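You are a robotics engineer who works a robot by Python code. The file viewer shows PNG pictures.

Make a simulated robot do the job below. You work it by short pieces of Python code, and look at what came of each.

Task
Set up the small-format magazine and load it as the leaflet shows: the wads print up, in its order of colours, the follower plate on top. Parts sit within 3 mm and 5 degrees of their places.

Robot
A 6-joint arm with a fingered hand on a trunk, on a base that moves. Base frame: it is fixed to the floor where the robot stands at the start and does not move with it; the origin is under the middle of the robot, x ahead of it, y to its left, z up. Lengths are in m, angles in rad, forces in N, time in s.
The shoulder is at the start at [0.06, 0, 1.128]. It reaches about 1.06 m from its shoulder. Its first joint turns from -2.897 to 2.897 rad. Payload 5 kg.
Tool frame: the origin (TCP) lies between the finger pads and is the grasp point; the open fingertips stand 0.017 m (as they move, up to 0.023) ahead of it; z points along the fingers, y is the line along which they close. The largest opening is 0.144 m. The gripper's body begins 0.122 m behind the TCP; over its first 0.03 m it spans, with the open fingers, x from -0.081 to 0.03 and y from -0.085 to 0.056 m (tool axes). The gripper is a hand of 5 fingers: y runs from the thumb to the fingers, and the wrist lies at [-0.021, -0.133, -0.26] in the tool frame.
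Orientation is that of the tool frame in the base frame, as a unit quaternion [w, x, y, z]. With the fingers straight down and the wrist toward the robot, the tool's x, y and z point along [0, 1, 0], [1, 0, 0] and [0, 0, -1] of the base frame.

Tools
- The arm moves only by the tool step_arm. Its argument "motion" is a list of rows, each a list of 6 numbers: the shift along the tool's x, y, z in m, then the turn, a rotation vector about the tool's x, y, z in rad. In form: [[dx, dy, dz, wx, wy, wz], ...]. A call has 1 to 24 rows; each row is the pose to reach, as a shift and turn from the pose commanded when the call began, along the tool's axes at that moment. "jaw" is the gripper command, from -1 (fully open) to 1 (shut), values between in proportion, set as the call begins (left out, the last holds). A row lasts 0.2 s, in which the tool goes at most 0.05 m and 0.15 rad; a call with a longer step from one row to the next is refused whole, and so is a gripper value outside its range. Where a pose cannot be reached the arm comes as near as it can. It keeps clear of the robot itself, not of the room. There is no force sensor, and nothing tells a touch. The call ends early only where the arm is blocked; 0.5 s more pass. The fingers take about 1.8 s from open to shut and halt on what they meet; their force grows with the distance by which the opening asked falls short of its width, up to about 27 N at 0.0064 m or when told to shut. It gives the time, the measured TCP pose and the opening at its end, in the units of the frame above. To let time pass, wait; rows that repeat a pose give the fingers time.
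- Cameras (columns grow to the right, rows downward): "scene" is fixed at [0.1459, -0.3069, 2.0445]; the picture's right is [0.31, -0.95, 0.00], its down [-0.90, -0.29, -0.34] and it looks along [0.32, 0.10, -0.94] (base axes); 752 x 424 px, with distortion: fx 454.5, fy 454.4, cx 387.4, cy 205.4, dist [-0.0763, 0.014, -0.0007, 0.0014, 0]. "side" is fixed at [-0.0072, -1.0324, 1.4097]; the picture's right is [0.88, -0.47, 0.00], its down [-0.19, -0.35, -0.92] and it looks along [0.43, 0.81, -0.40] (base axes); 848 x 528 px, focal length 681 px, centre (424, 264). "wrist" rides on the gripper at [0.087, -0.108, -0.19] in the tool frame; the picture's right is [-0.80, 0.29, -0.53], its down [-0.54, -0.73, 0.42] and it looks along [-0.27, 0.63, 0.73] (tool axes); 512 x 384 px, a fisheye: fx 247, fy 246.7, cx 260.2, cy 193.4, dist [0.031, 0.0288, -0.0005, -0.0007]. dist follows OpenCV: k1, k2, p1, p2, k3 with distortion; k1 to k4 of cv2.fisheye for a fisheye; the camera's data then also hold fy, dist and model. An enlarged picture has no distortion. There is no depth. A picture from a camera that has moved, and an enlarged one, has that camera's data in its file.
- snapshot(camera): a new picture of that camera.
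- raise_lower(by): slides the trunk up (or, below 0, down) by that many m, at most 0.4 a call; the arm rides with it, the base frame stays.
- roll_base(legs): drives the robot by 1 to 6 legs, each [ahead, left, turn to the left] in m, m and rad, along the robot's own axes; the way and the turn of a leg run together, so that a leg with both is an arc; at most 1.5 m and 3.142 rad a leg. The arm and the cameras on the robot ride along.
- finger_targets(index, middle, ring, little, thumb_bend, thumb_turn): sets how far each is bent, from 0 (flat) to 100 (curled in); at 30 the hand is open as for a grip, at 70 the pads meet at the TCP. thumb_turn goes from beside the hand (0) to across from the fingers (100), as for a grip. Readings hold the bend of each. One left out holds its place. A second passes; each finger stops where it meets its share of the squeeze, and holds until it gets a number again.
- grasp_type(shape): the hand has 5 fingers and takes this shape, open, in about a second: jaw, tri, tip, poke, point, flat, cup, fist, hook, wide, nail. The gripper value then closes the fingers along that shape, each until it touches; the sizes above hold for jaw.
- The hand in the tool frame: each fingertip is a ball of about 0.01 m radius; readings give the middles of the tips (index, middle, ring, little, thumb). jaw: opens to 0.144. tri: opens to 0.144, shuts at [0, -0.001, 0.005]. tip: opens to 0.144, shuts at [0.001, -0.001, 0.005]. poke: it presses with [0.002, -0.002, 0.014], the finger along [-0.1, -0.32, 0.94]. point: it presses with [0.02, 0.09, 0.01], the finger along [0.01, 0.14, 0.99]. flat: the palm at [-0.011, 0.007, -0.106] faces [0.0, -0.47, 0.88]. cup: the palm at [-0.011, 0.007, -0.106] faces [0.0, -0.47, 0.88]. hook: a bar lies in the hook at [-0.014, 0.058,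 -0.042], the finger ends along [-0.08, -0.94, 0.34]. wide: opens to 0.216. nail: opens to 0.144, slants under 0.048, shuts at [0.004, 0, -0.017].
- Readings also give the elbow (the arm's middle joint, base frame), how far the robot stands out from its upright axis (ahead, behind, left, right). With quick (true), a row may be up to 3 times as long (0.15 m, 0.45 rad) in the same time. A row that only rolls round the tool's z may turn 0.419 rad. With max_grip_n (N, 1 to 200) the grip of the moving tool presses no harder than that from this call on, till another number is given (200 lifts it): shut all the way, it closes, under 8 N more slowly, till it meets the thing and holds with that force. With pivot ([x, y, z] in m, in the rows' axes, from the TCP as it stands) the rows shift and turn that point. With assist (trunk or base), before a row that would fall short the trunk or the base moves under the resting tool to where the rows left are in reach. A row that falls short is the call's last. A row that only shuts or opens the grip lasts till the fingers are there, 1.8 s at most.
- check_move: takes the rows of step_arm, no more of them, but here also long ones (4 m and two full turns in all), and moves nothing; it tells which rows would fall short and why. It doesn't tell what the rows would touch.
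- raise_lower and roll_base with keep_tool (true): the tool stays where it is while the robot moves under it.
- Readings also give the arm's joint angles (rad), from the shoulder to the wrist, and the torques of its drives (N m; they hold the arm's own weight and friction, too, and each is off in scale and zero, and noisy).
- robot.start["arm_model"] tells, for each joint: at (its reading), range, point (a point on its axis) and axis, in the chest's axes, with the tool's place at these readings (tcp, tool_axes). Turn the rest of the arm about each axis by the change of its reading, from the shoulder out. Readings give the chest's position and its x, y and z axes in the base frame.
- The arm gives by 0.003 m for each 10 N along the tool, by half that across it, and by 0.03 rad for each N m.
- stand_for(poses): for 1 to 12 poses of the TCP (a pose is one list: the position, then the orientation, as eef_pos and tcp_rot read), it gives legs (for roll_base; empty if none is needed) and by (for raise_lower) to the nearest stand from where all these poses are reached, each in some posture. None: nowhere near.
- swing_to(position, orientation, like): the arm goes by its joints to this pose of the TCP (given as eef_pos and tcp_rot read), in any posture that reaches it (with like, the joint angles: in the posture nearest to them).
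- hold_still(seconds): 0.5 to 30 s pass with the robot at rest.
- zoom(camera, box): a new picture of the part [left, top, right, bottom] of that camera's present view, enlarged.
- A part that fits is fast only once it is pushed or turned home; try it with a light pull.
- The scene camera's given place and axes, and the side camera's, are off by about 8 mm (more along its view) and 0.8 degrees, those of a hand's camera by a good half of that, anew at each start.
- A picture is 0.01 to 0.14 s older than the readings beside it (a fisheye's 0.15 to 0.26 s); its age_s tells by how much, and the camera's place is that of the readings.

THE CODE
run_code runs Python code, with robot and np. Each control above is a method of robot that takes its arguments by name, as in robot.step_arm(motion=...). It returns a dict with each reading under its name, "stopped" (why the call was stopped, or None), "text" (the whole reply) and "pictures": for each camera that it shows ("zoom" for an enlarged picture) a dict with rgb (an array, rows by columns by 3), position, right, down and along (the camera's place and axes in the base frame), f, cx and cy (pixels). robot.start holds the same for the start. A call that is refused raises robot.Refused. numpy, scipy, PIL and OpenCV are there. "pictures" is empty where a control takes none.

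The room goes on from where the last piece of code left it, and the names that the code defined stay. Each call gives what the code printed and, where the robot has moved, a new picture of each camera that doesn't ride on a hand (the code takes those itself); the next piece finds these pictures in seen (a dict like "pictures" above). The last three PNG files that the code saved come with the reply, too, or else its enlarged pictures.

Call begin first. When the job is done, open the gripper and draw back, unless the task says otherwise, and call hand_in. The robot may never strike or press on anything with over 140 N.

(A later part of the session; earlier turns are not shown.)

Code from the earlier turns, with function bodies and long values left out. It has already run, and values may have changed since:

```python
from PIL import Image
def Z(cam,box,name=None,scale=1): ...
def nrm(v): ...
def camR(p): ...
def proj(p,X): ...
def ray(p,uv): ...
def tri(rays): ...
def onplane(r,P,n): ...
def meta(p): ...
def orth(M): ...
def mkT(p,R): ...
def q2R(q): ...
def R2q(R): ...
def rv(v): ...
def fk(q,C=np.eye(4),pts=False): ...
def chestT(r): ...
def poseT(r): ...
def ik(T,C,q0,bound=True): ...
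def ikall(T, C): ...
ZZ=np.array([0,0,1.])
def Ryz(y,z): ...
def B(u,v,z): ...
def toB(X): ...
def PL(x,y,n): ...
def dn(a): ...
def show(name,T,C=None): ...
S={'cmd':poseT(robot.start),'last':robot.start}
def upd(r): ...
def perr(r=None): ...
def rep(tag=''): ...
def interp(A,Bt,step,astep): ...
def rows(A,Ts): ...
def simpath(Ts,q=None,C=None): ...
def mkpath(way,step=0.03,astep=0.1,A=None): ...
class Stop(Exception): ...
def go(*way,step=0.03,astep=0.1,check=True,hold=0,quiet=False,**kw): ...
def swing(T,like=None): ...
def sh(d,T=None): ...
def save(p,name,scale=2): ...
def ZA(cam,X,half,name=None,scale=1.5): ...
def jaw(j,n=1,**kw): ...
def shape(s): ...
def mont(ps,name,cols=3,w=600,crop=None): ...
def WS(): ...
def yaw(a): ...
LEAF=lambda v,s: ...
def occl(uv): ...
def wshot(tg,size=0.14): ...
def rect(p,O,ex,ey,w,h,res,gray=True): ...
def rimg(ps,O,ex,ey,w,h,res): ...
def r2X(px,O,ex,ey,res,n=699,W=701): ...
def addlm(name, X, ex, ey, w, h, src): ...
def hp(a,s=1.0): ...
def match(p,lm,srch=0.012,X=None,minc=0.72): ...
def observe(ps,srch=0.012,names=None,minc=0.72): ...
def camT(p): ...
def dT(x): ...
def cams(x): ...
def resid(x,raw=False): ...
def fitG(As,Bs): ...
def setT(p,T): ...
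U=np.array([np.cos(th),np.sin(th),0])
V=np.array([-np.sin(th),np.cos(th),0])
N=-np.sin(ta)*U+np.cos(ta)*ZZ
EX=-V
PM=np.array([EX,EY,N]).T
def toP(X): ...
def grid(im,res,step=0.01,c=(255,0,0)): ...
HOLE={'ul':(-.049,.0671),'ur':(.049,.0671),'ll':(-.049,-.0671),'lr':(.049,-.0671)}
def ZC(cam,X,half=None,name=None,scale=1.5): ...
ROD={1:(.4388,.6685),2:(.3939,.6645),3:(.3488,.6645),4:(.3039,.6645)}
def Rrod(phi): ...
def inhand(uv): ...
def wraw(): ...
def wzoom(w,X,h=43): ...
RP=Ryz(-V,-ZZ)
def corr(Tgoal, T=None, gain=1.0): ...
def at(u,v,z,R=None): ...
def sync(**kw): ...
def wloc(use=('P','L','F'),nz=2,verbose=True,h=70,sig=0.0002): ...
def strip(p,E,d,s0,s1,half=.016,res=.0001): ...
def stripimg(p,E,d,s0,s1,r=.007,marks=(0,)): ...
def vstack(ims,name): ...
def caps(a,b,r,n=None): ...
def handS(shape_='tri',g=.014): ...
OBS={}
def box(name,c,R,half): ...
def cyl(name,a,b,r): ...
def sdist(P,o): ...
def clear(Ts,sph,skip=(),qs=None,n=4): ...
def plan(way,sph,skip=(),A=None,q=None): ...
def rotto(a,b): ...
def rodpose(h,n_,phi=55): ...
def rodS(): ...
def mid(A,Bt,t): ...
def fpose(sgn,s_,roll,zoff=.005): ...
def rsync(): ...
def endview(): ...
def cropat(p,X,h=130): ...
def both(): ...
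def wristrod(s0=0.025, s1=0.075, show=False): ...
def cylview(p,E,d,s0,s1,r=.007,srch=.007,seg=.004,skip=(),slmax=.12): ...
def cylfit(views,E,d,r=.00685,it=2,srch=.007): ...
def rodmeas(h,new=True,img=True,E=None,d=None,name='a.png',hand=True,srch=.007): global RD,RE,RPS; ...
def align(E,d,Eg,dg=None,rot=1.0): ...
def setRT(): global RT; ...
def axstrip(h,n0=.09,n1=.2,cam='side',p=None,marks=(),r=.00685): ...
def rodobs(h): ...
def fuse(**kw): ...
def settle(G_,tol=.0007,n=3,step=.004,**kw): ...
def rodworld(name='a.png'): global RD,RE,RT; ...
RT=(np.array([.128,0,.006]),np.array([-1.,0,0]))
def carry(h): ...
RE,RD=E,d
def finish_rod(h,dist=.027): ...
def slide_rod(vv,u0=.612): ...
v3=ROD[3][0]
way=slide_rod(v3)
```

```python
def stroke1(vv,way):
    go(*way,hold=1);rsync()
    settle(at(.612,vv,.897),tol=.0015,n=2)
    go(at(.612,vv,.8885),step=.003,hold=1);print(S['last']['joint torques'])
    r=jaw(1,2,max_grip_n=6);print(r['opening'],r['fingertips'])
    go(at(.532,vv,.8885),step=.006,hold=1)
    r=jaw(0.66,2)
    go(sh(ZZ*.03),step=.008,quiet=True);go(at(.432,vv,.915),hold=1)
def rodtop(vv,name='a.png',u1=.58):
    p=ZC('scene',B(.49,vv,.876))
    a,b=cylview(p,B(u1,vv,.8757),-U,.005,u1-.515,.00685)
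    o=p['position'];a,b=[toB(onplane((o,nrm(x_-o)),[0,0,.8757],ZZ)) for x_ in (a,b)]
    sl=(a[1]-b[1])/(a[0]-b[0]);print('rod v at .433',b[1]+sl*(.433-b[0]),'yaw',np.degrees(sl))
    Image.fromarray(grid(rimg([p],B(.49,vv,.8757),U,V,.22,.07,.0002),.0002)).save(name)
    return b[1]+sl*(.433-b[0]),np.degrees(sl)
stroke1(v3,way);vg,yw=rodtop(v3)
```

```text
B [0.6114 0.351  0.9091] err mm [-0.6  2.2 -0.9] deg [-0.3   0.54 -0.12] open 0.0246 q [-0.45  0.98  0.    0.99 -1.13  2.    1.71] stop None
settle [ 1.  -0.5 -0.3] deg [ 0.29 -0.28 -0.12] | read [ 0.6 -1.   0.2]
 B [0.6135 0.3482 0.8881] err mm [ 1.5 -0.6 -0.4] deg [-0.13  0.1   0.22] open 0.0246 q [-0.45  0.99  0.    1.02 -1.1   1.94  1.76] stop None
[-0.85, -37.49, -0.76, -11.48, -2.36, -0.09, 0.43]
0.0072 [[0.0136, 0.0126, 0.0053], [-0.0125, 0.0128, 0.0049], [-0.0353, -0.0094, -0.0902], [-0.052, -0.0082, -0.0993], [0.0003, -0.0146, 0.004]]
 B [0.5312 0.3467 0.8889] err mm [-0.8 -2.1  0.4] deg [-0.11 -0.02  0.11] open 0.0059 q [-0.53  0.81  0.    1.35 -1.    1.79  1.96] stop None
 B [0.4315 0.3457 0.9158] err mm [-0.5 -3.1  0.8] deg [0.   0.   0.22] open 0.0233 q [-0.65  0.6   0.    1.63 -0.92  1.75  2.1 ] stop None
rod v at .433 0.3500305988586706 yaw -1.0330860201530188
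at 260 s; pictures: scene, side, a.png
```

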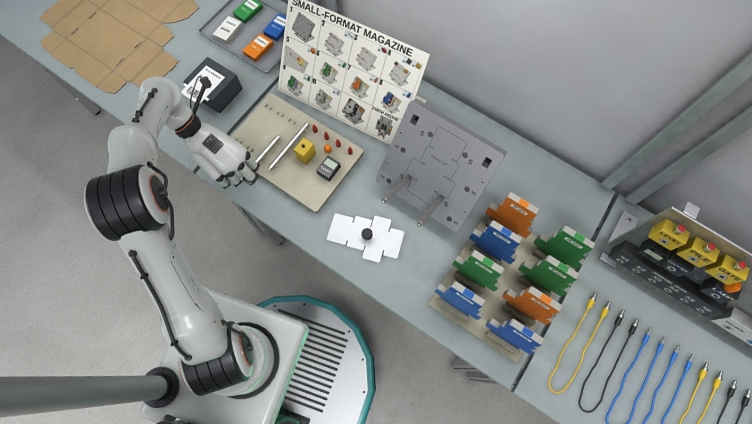

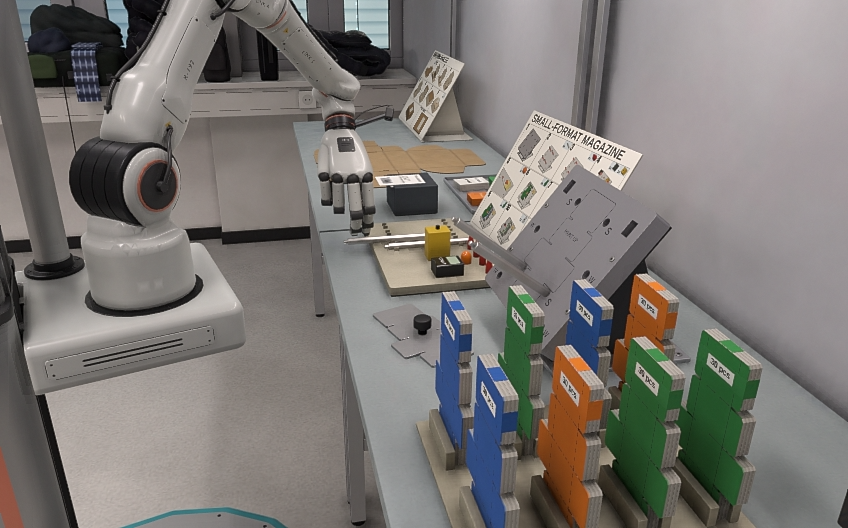

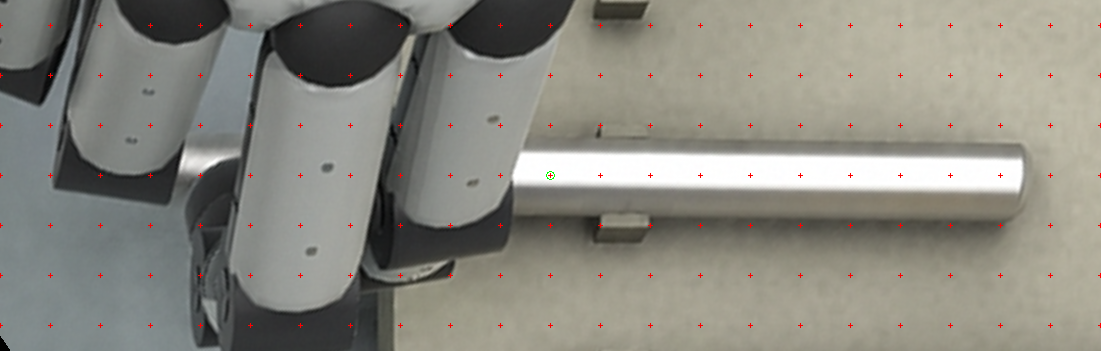

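```python
def stroke2(vv,vg,yw,dist=.023):
    rsync();Ry=yaw(yw*.6)@RP
    go(at(.433,vg,.895,Ry),step=.008,hold=1,quiet=True)
    go(at(.433,vg,.8815,Ry),step=.005,hold=1)
    r=jaw(1,2,max_grip_n=7);print(r['opening'],r['fingertips'])
    go(sh(-U*dist),step=.004,hold=1,quiet=True)
    r=jaw(0.66,2)
    go(at(.4335,vg,.8815,Ry),step=.005,quiet=True)
    vg,yw=rodtop(vv,u1=.558)
    T=settle(at(.4335,vg,.8812,yaw(yw)@RP),tol=.0009)
def liftrod():
    global RT
    r=jaw(1,3,max_grip_n=11);print(r['opening'],r['fingertips'])
    go(sh(ZZ*.014),step=.003,hold=3)
    RT=(np.array([.129,0,.006]),np.array([-1.,0,0]));rodworld('b.png')
stroke2(v3,vg,yw);liftrod()
```

```text
B [0.4341 0.3525 0.8805] err mm [ 1.1  2.5 -1. ] deg [-0.14  0.21 -0.31] open 0.0233 q [-0.65  0.68  0.    1.6  -0.89  1.7   2.15] stop None
0.0087 [[0.0129, 0.0142, 0.006], [-0.0111, 0.0135, 0.0049], [-0.0352, -0.0096, -0.0844], [-0.051, -0.0098, -0.0932], [0.0001, -0.0167, 0.004]]
rod v at .433 0.3510267873388299 yaw -1.5511916886094004
settle [ 2.2  1.2 -1.5] deg [-0.07  0.06  0.06] | read [ 1.1  1.3 -1.2]
settle [-0.6  0.1  0.3] deg [-0.09 -0.08 -0.03] | read [-0.8  0.5  0.5]
0.0077 [[0.013, 0.0137, 0.006], [-0.0128, 0.0143, 0.0053], [-0.0342, -0.0085, -0.0858], [-0.0509, -0.0106, -0.0954], [0.0003, -0.0158, 0.0041]]
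 B [0.4316 0.3507 0.8964] err mm [-1.2 -0.5  0.9] deg [ 0.08  0.19 -0.04] open 0.0078 q [-0.65  0.65  0.    1.61 -0.9   1.74  2.14] stop None
in tool end [ 0.129  -0.0018  0.009 ] [-1.     0.004 -0.022] at tcp [ 0.     -0.0013  0.0062]
at 274 s; pictures: scene, side, a.png, b.png
```

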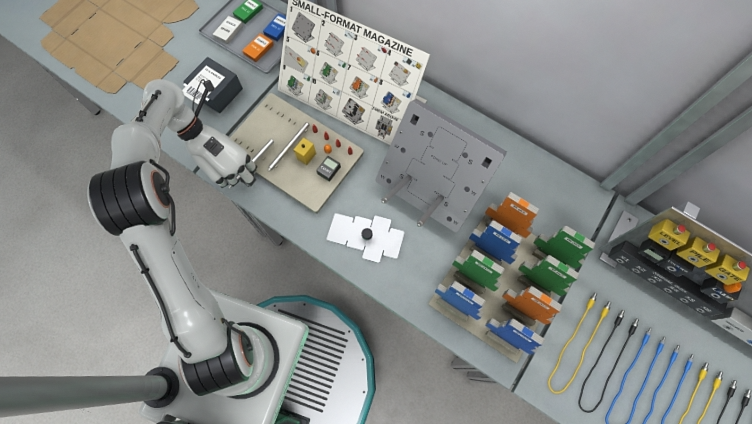

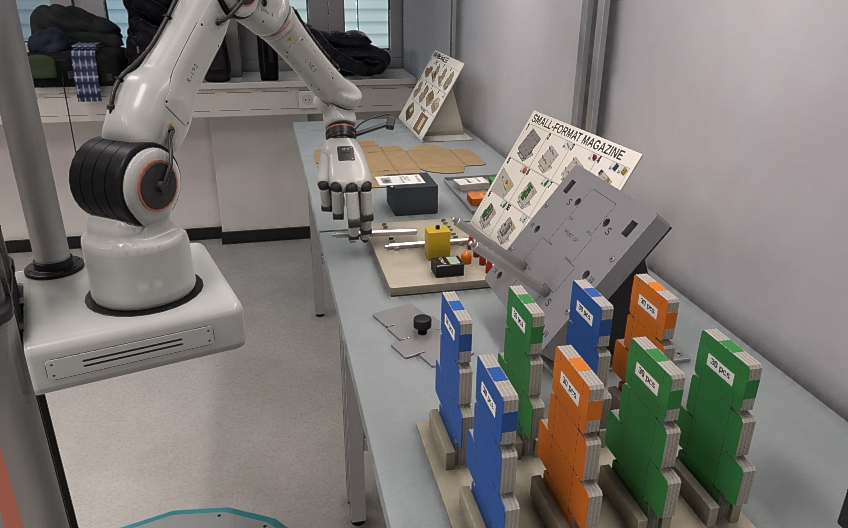

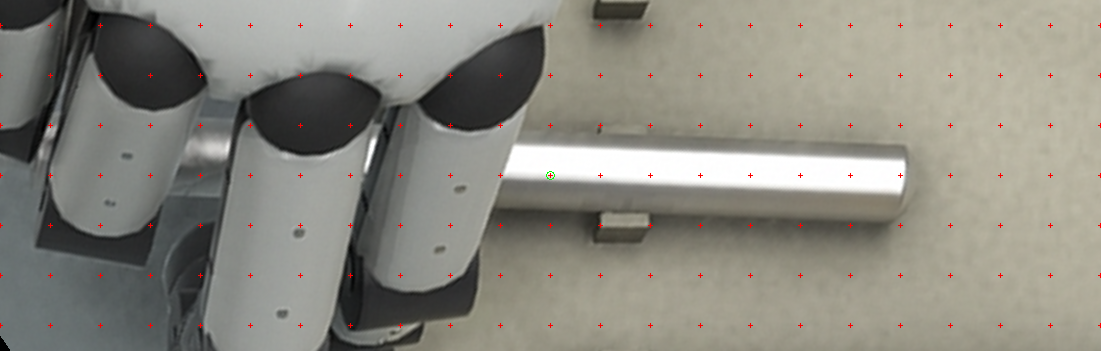

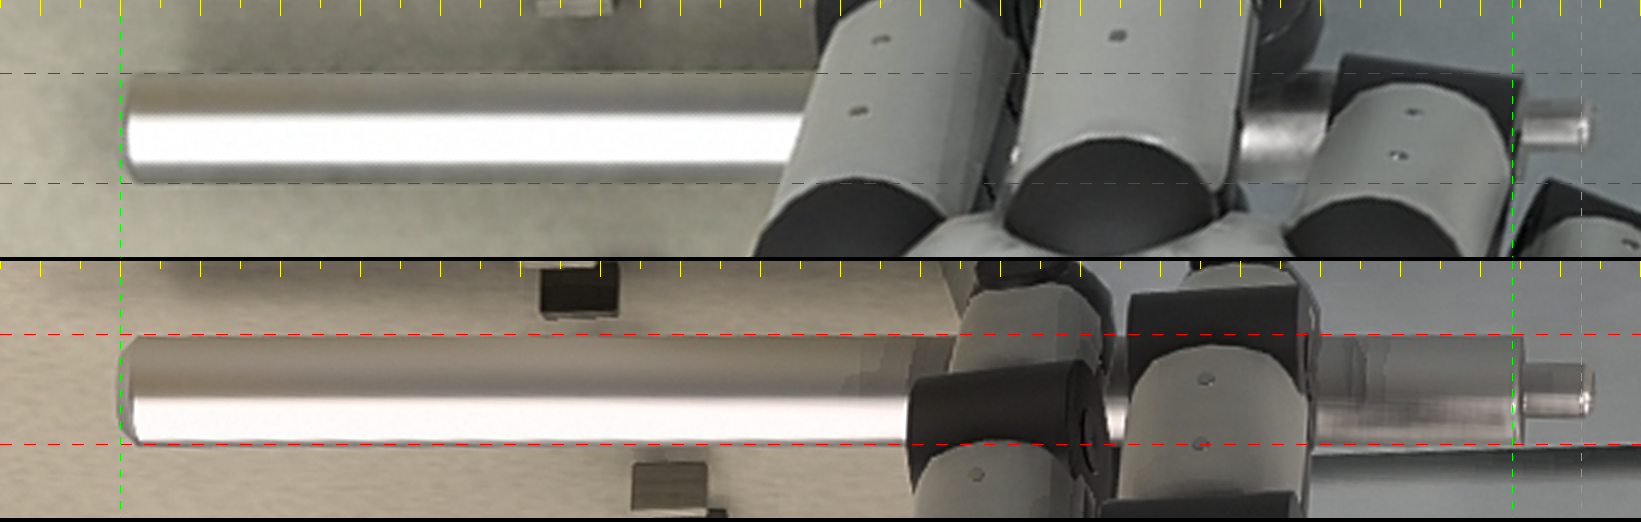

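```python
OBS.pop('rod3',None)
def carry_up(h):
    G1=rodpose(h,.035);C=S['cmd'];b=toB(C[:3,3])
    w1=mkT(B(.415,b[1],.925),C[:3,:3]);w2=mkT(B(.415,.12,.93),C[:3,:3])
    w3=mkT(B(.45,.08,1.02),mid(C,G1,.55)[:3,:3]);w4=mkT(B(.55,.06,1.16),G1[:3,:3])
    return [w1,w2,w3],[w4,G1,rodpose(h,.010)]
a,b=carry_up('ur');q=plan(a+b,rodS())
if min(c[1] for c in clear(mkpath(a+b),rodS()))<8: raise Stop('tight')
go(*a,step=.015,astep=.06);wristrod()
if S['last']['opening']<.006: raise Stop('grip')
go(*b,step=.015,astep=.06,hold=1)
rodmeas('ur',name='a.png');setRT()
go(align(RE,RD,PL(*HOLE['ur'],.005)),step=.003,astep=.02,hold=1)
rodmeas('ur',E=PL(*HOLE['ur'],.005),d=N,srch=.004,name='a.png')
```

```text
reach True 59 59 [ 0.06  0.56  0.    1.6  -2.23  2.15  0.77] min|q6| 1.44 max|q6| 2.77 min q4 1.56
    ('plate', np.float64(10.0), 58, [0.122, -0.002, 0.009])
    ('yellow', np.float64(14.0), 9, [0.122, -0.002, 0.009])
    ('tray', np.float64(20.6), 0, [0.122, -0.002, 0.009])
    ('counter', np.float64(22.4), 14, [0.122, -0.002, 0.009])
 B [0.4486 0.0801 1.0195] err mm [-1.4  0.1 -0.5] deg [-0.01  0.13 -0.29] open 0.0072 q [-0.37  0.43  0.    1.89 -1.54  2.18  1.4 ] stop None
wrist rod: off at tcp -0.85 mm, slope -3.84 deg, l=[ 0.    0.87 -0.5 ] open 0.0072 t=280.6
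 B [ 0.6245 -0.1468  1.1622] err mm [-1.7 -1.2 -0.5] deg [-0.08 -0.   -0.18] open 0.0073 q [ 0.05  0.56  0.    1.61 -2.23  2.16  0.77] stop None
rod end [45.73 62.83 11.06] off at plate [-3.36 -4.49] off at end [-3.27 -4.27] tilt deg [0.46 1.12] in tool [ 0.129  -0.0069  0.0066] [-0.999  0.026 -0.024]
 B [ 0.6299 -0.1484  1.1585] err mm [-2.1 -0.6 -1.9] deg [ 0.22 -0.06  0.03] open 0.0067 q [ 0.06  0.58  0.    1.58 -2.23  2.15  0.79] stop None
rod end [50.57 68.36  5.  ] off at plate [1.6 1.3] off at end [1.57 1.26] tilt deg [-0.34 -0.45] in tool [ 0.1285 -0.0032  0.0076] [-0.999  0.014 -0.029]
at 289 s; pictures: scene, side, a.png
```

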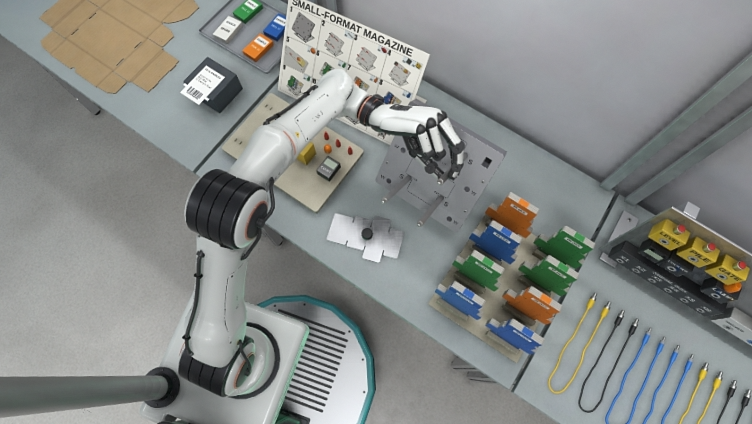

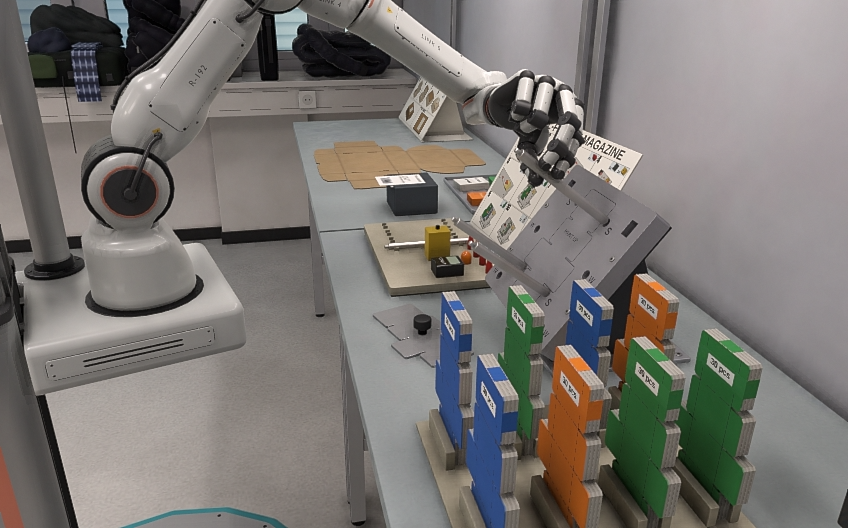

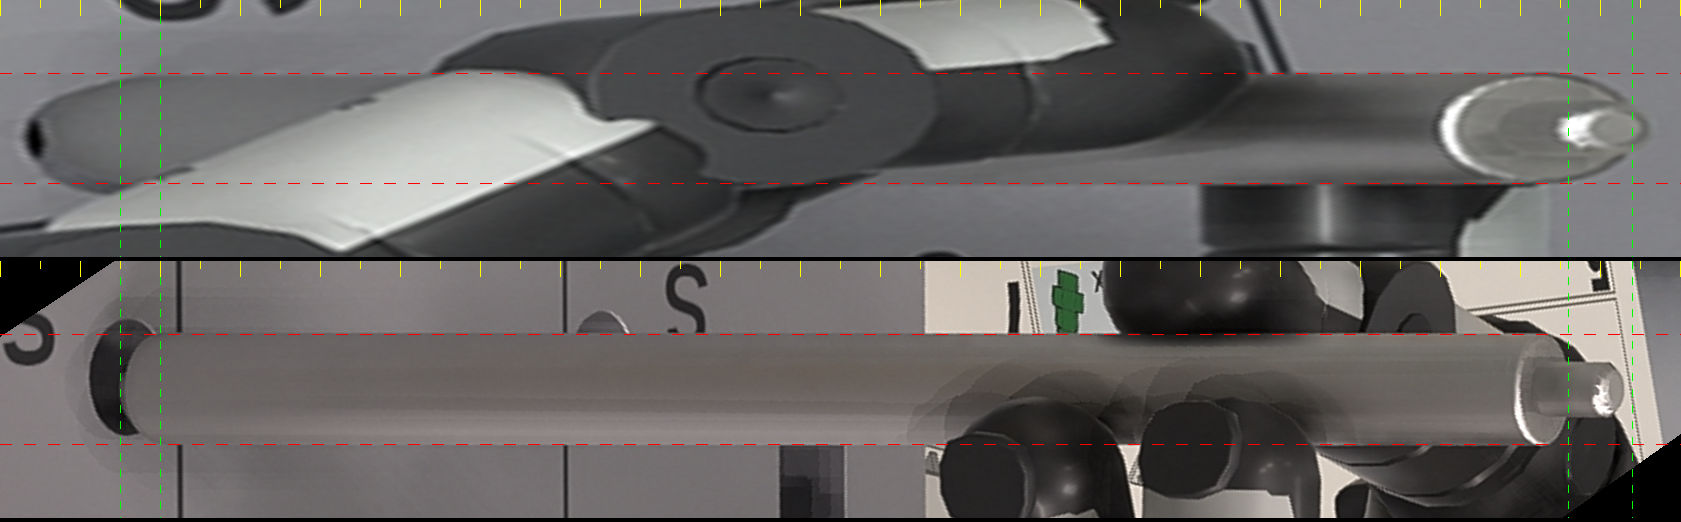

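```python
def fine_rod(h,n_=.005):
    for k in range(4):
        go(align(RE,RD,PL(*HOLE[h],n_),rot=.7),step=.002,astep=.02,hold=1,quiet=True)
        rodmeas(h,E=PL(*HOLE[h],n_),d=N,srch=.004)
        e=toP(RE)[:2]-HOLE[h]
        if np.hypot(*e)<.0008: return e
    raise Stop('not aligned')
e=fine_rod('ur')
go(sh(-PM@np.r_[e*.6,.011]),step=.0015,hold=1);print(S['last']['joint torques'])
rodmeas('ur',E=PL(*HOLE['ur'],-.007),d=N,srch=.004)
```

```text
rod end [46.85 65.99  5.  ] off at plate [-2.2  -1.14] off at end [-2.15 -1.11] tilt deg [0.59 0.33] in tool [ 0.1283 -0.0076  0.0069] [-0.999  0.033 -0.025]
rod end [48.83 66.36  5.  ] off at plate [-0.18 -0.78] off at end [-0.17 -0.74] tilt deg [0.1  0.46] in tool [ 0.1276 -0.0068  0.0079] [-0.999  0.033 -0.025]
 B [ 0.6397 -0.1497  1.1515] err mm [-1.2 -1.5 -2.5] deg [ 0.26 -0.   -0.3 ] open 0.0063 q [ 0.06  0.61  0.    1.54 -2.24  2.16  0.78] stop None
[-0.24, -32.24, -0.27, -10.9, -4.39, -0.71, 0.4]
rod end [49.12 66.81 -7.  ] off at plate [ 0.18 -0.27] off at end [ 0.12 -0.29] tilt deg [0.49 0.1 ] in tool [ 0.1284 -0.0066  0.0057] [-0.999  0.032 -0.016]
at 292 s; pictures: scene, side, a.png
```

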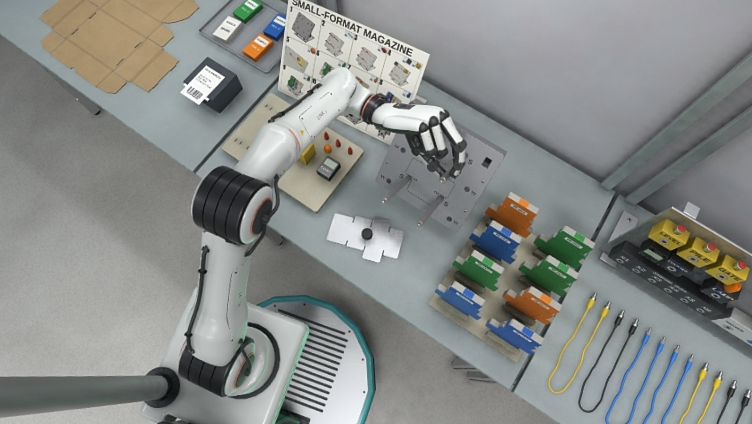

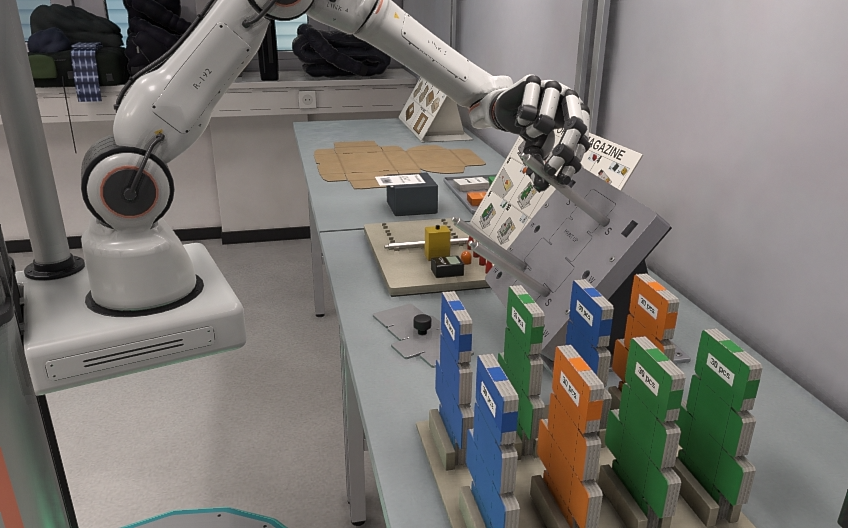

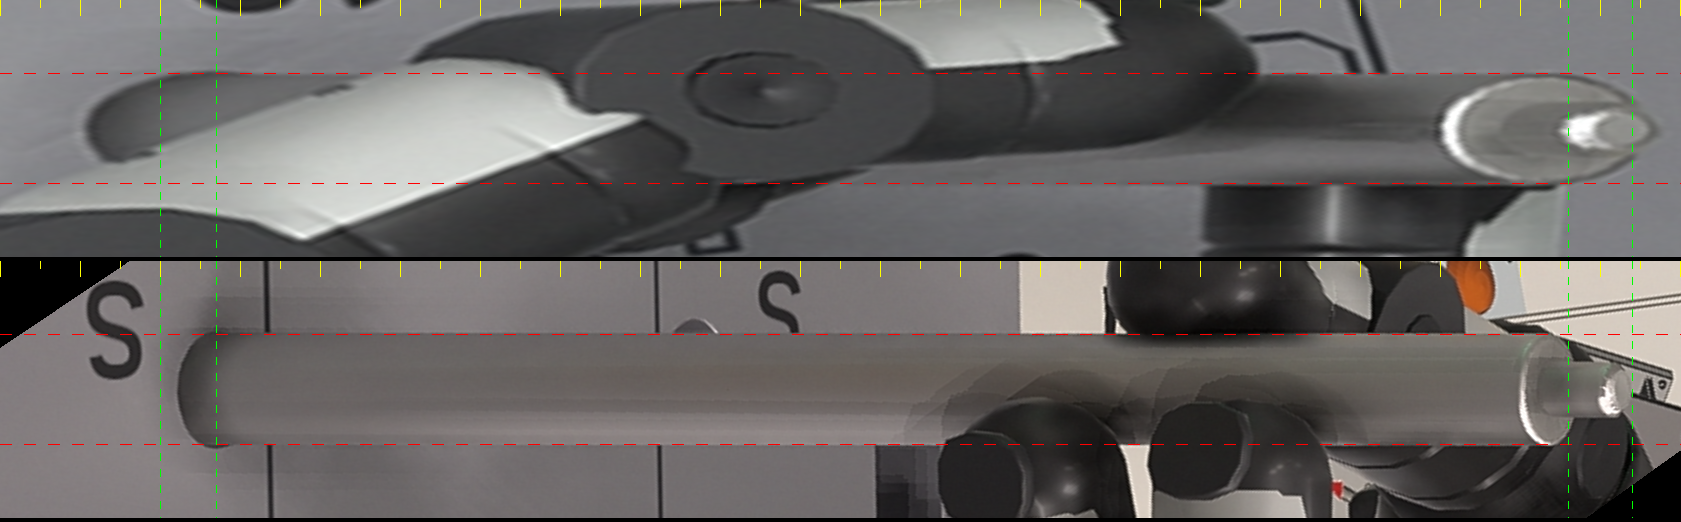

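```python
finish_rod('ur',.026)
v4=ROD[4][0]
way=[mkT(B(.55,.12,1.17),mid(S['cmd'],at(0,0,0),.4)[:3,:3]),at(.50,.25,1.03),at(.53,v4,.96),at(.538,v4,.91)]
plan(way+[at(.538,v4,.888),at(.518,v4,.888)],handS('tip',.024),skip=('tray',))
```

```text
B [ 0.6577 -0.1489  1.1382] err mm [-3.8 -0.8  0.2] deg [ 0.29 -0.09 -0.25] open 0.006 q [ 0.07  0.69  0.    1.46 -2.24  2.16  0.78] stop None
[-1.61, -29.94, -0.33, -12.19, -4.26, -1.82, 0.83]
 B [ 0.65   -0.075   1.2106] err mm [-0.6 -0.6 -1.4] deg [ 0.31 -0.04 -0.16] open 0.0324 q [-0.05  0.62  0.    1.38 -2.34  2.35  0.51] stop None
rod end [ 48.95  67.2  -29.  ] off at plate [ 0.09 -0.39] off at end [-0.05  0.1 ] tilt deg [ 0.26 -0.98] in tool [ 0.1765 -0.0075  0.0983] [-1.     0.013 -0.011]
reach True 44 44 [-0.49  0.7   0.    1.53 -0.97  1.68  2.02] min|q6| 1.68 max|q6| 2.77 min q4 1.34
    ('yellow', np.float64(-5.7), 41, [0.014, 0.041, -0.052])
    ('rod4', np.float64(4.4), 42, [0.001, 0.022, 0.006])
    ('table', np.float64(20.5), 41, [0.001, 0.022, 0.006])
    ('counter', np.float64(73.0), 41, [-0.016, 0.048, -0.042])
at 300 s; pictures: scene, side, b.png
```

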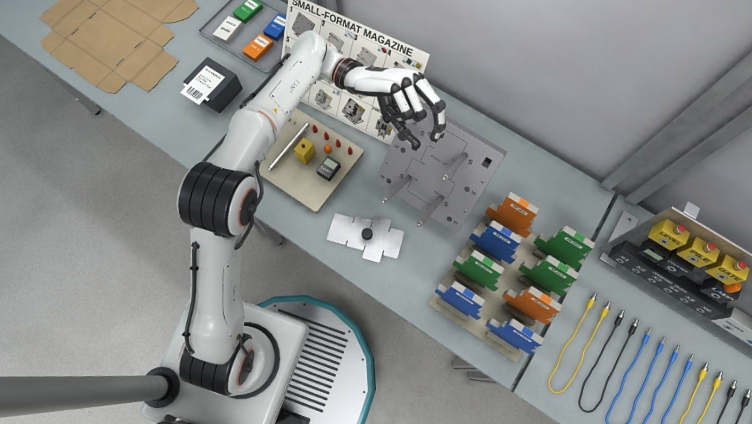

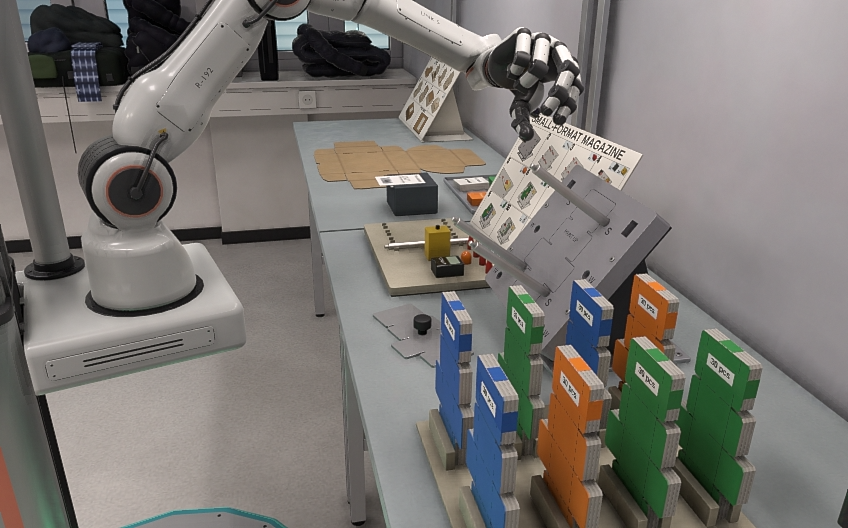

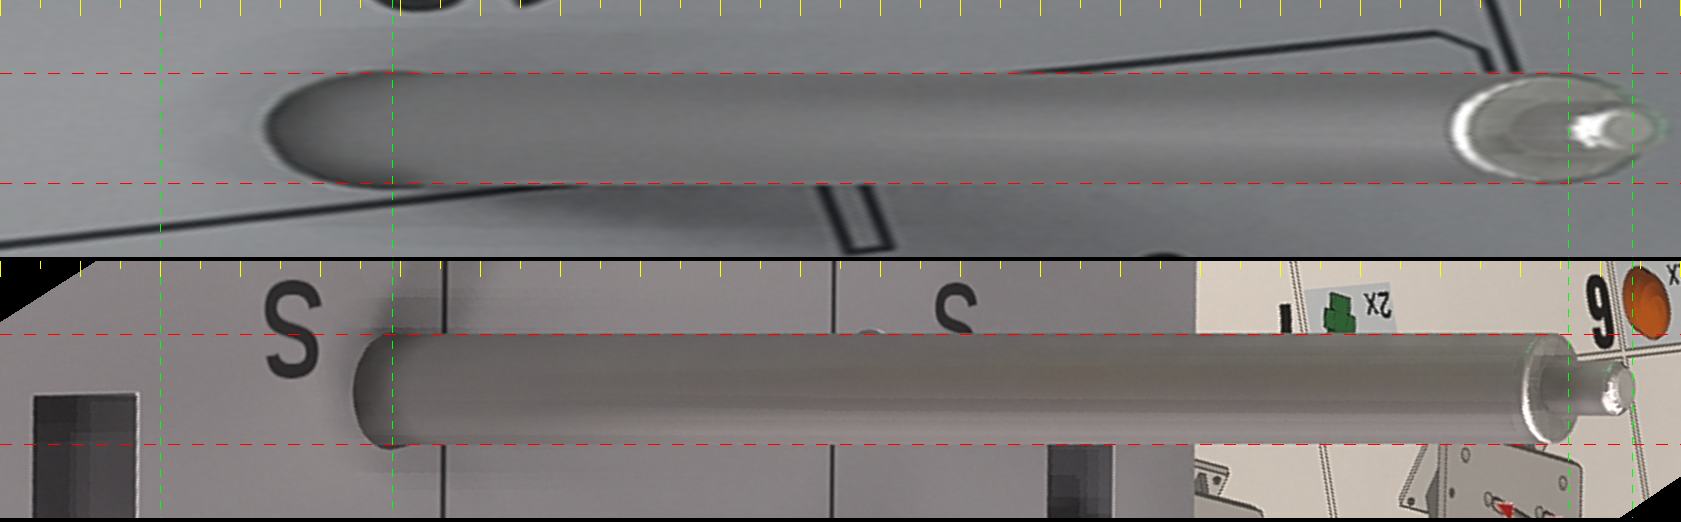

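```python
R20=Ryz(-V,dn(20))
def tipat(u,v,z,R,off=.005): return mkT(B(u,v,z)-R[:,2]*off,R)
way=[mkT(B(.55,.12,1.17),mid(S['cmd'],at(0,0,0,R20),.4)[:3,:3]),at(.50,.25,1.03,R20),tipat(.53,v4,.95,R20),tipat(.540,v4,.902,R20)]
plan(way+[tipat(.540,v4,.882,R20),tipat(.519,v4,.882,R20)],handS('tip',.024),skip=('tray',))
go(*way[:2]);shape('tip');r=jaw(.64,2);print(r['opening'],r['fingertips'])
go(*way[2:],step=.015,hold=1);T=fuse()
p1=ZC('side',B(.53,v4,.91),None,'a.png');save(wzoom(S['w'],T[:3,3],55),'b.png',1.3)
```

```text
reach True 44 44 [-0.61  0.61  0.    1.77 -1.1   1.44  2.55] min|q6| 1.44 max|q6| 2.57 min q4 1.38
    ('rod4', np.float64(4.2), 41, [0.001, 0.022, 0.006])
    ('yellow', np.float64(12.4), 41, [0.014, 0.041, -0.052])
    ('table', np.float64(19.9), 41, [0.001, 0.022, 0.006])
    ('counter', np.float64(75.3), 41, [-0.016, 0.048, -0.042])
 B [0.4997 0.2485 1.03  ] err mm [-0.3 -1.5  0. ] deg [-0.04  0.12 -0.25] open 0.0324 q [-0.56  0.26  0.    1.89 -1.16  1.65  2.29] stop None
0.0253 [[0.0003, 0.0223, 0.0058], [-0.0115, -0.0044, -0.0669], [-0.0357, -0.0102, -0.0784], [-0.0528, -0.0122, -0.0874], [0.0002, -0.0237, 0.004]]
 B [0.5363 0.3022 0.9058] err mm [-2.  -1.7 -0.9] deg [-0.02  0.01 -0.24] open 0.0252 q [-0.58  0.6   0.    1.72 -1.12  1.48  2.48] stop None
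wloc n=18 res=0.11 true B [0.5359 0.3033 0.9061] true-cmd mm [-2.4 -0.6 -0.6] deg [-0.09  0.15 -0.24]
at 311 s; pictures: scene, side, a.png, b.png
```

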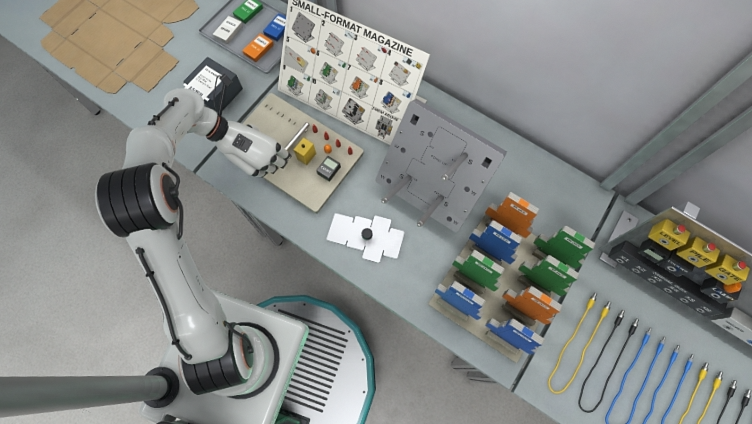

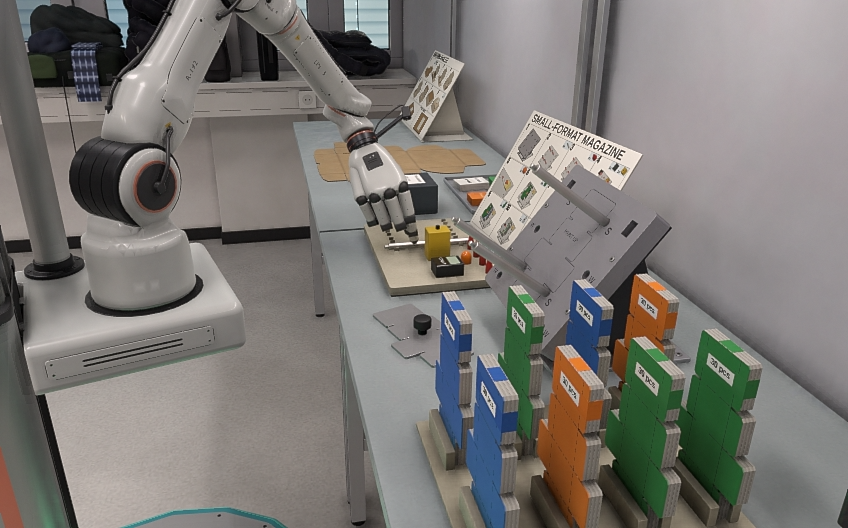

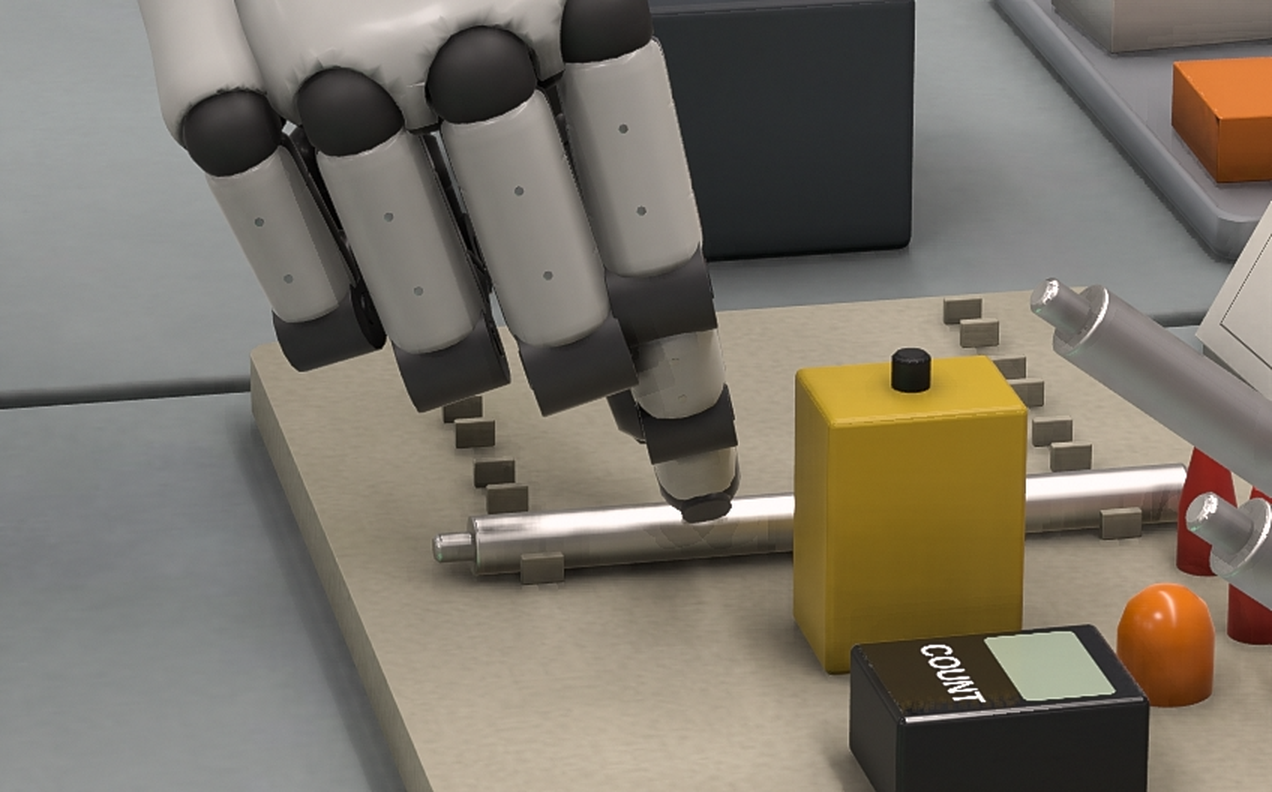

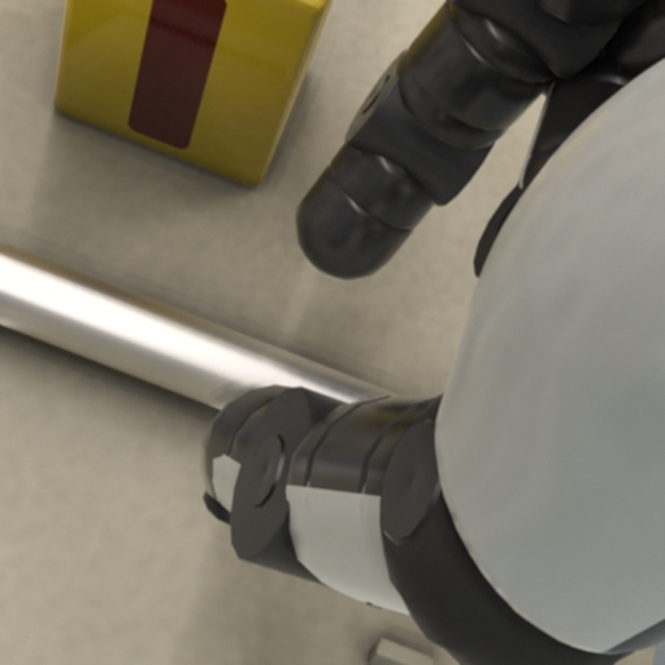

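```python
for k in range(3):
    go(tipat(.548,v4,.8865,R20),step=.006,quiet=True);go(tipat(.548,v4,.8825,R20),step=.002,hold=1)
    r=jaw(1,2,max_grip_n=6);print(r['opening'],r['fingertips'][0],r['fingertips'][4],r['joint torques'])
    go(tipat(.521,v4,.8825,R20),step=.005,hold=1,quiet=True)
    jaw(.64,2);go(sh(ZZ*.004),quiet=True)
go(sh(ZZ*.03),step=.01,quiet=True);go(at(.432,v4,.93),hold=1)
shape('tri');jaw(.66,2);go(at(.432,v4,.915),hold=1)
vg,yw=rodtop(v4)
```

```text
B [0.5467 0.3037 0.888 ] err mm [ 0.4 -0.2  0.8] deg [-0.15  0.22  0.31] open 0.0253 q [-0.56  0.65  0.    1.7  -1.12  1.45  2.5 ] stop None
0.0065 [0.002, 0.0116, 0.0062] [0.0015, -0.0151, 0.0042] [0.12, -28.05, -0.95, -9.55, -1.87, 0.41, 0.09]
 B [0.5467 0.3034 0.8889] err mm [ 0.4 -0.5  1.7] deg [-0.15  0.22  0.31] open 0.0252 q [-0.56  0.65  0.    1.7  -1.12  1.45  2.49] stop None
0.0035 [0.0014, 0.0107, 0.0071] [0.0009, -0.0164, 0.0042] [-1.18, -26.41, -1.14, -9.45, -1.74, 0.11, 0.22]
 B [0.5466 0.303  0.8884] err mm [ 0.3 -0.9  1.2] deg [-0.03  0.01  0.45] open 0.0252 q [-0.56  0.65  0.    1.7  -1.12  1.44  2.5 ] stop None
0.0033 [0.002, 0.0111, 0.0058] [0.0012, -0.0163, 0.0053] [-0.96, -27.16, -0.49, -9.69, -1.97, 0.56, 0.24]
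 B [0.4332 0.303  0.9296] err mm [ 1.2 -0.9 -0.4] deg [-0.44 -0.18  0.58] open 0.0265 q [-0.6   0.5   0.    1.75 -0.93  1.71  2.09] stop None
 B [0.4341 0.3018 0.9151] err mm [ 2.1 -2.1  0.1] deg [-0.34 -0.05  0.56] open 0.0242 q [-0.6   0.53  0.    1.75 -0.92  1.67  2.12] stop None
rod v at .433 0.3004795138457267 yaw 2.9062067517887855
at 341 s; pictures: scene, side, a.png
```

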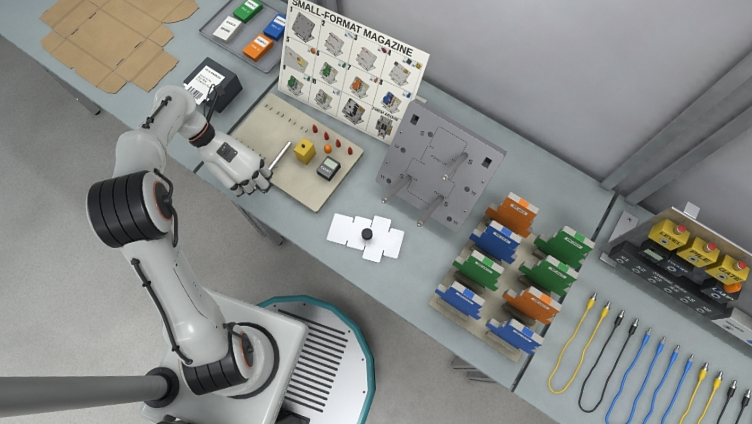

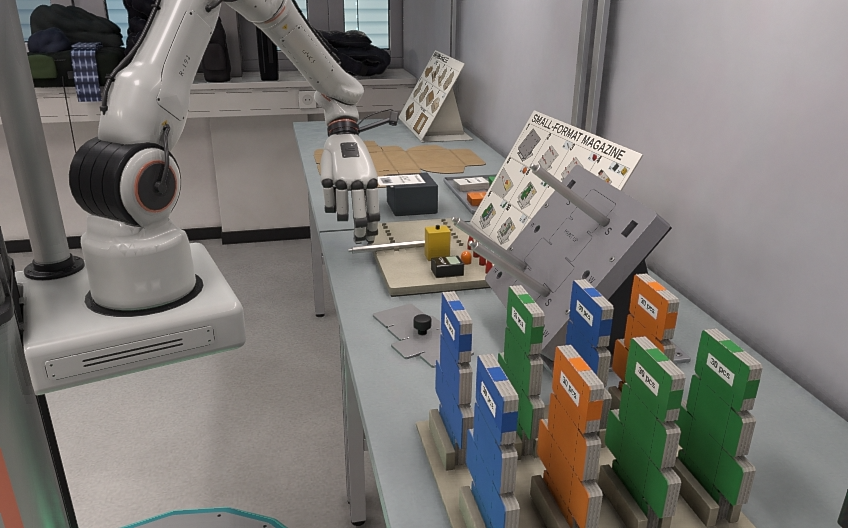

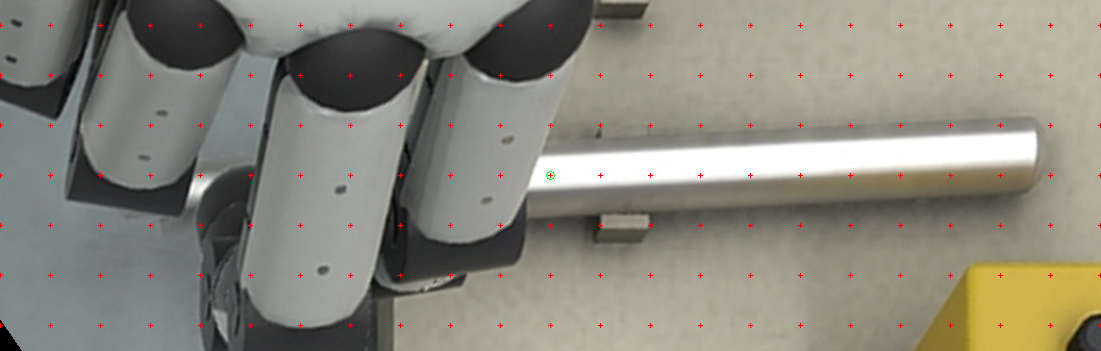

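```python
stroke2(v4,vg,yw,.025);liftrod()
```

```text
B [0.4336 0.3012 0.8789] err mm [ 0.6  0.8 -2.6] deg [ 0.11  0.02 -0.48] open 0.0242 q [-0.6   0.57  0.    1.78 -0.88  1.57  2.17] stop None
0.0098 [[0.0129, 0.0154, 0.0063], [-0.0125, 0.0157, 0.0055], [-0.0352, -0.0101, -0.0841], [-0.0509, -0.0097, -0.0931], [0.0001, -0.0155, 0.0035]]
rod v at .433 0.30344405410819975 yaw 0.7608866588298328
settle [-0.9  0.7 -0.2] deg [ 0.15  0.26 -0.27] | read [-1.3  0.9 -0.5]
0.0094 [[0.0133, 0.0145, 0.0063], [-0.0117, 0.0146, 0.0051], [-0.0351, -0.0089, -0.0881], [-0.0517, -0.0093, -0.0972], [-0.0003, -0.0149, 0.0033]]
 B [0.4313 0.3051 0.8938] err mm [-1.3  1.  -1.2] deg [ 0.06 -0.12 -0.16] open 0.0094 q [-0.6   0.56  0.    1.76 -0.89  1.62  2.15] stop None
in tool end [ 0.129  -0.0009  0.0087] [-0.999  0.002 -0.036] at tcp [ 0.     -0.0007  0.0041]
at 354 s; pictures: scene, side, a.png, b.png
```

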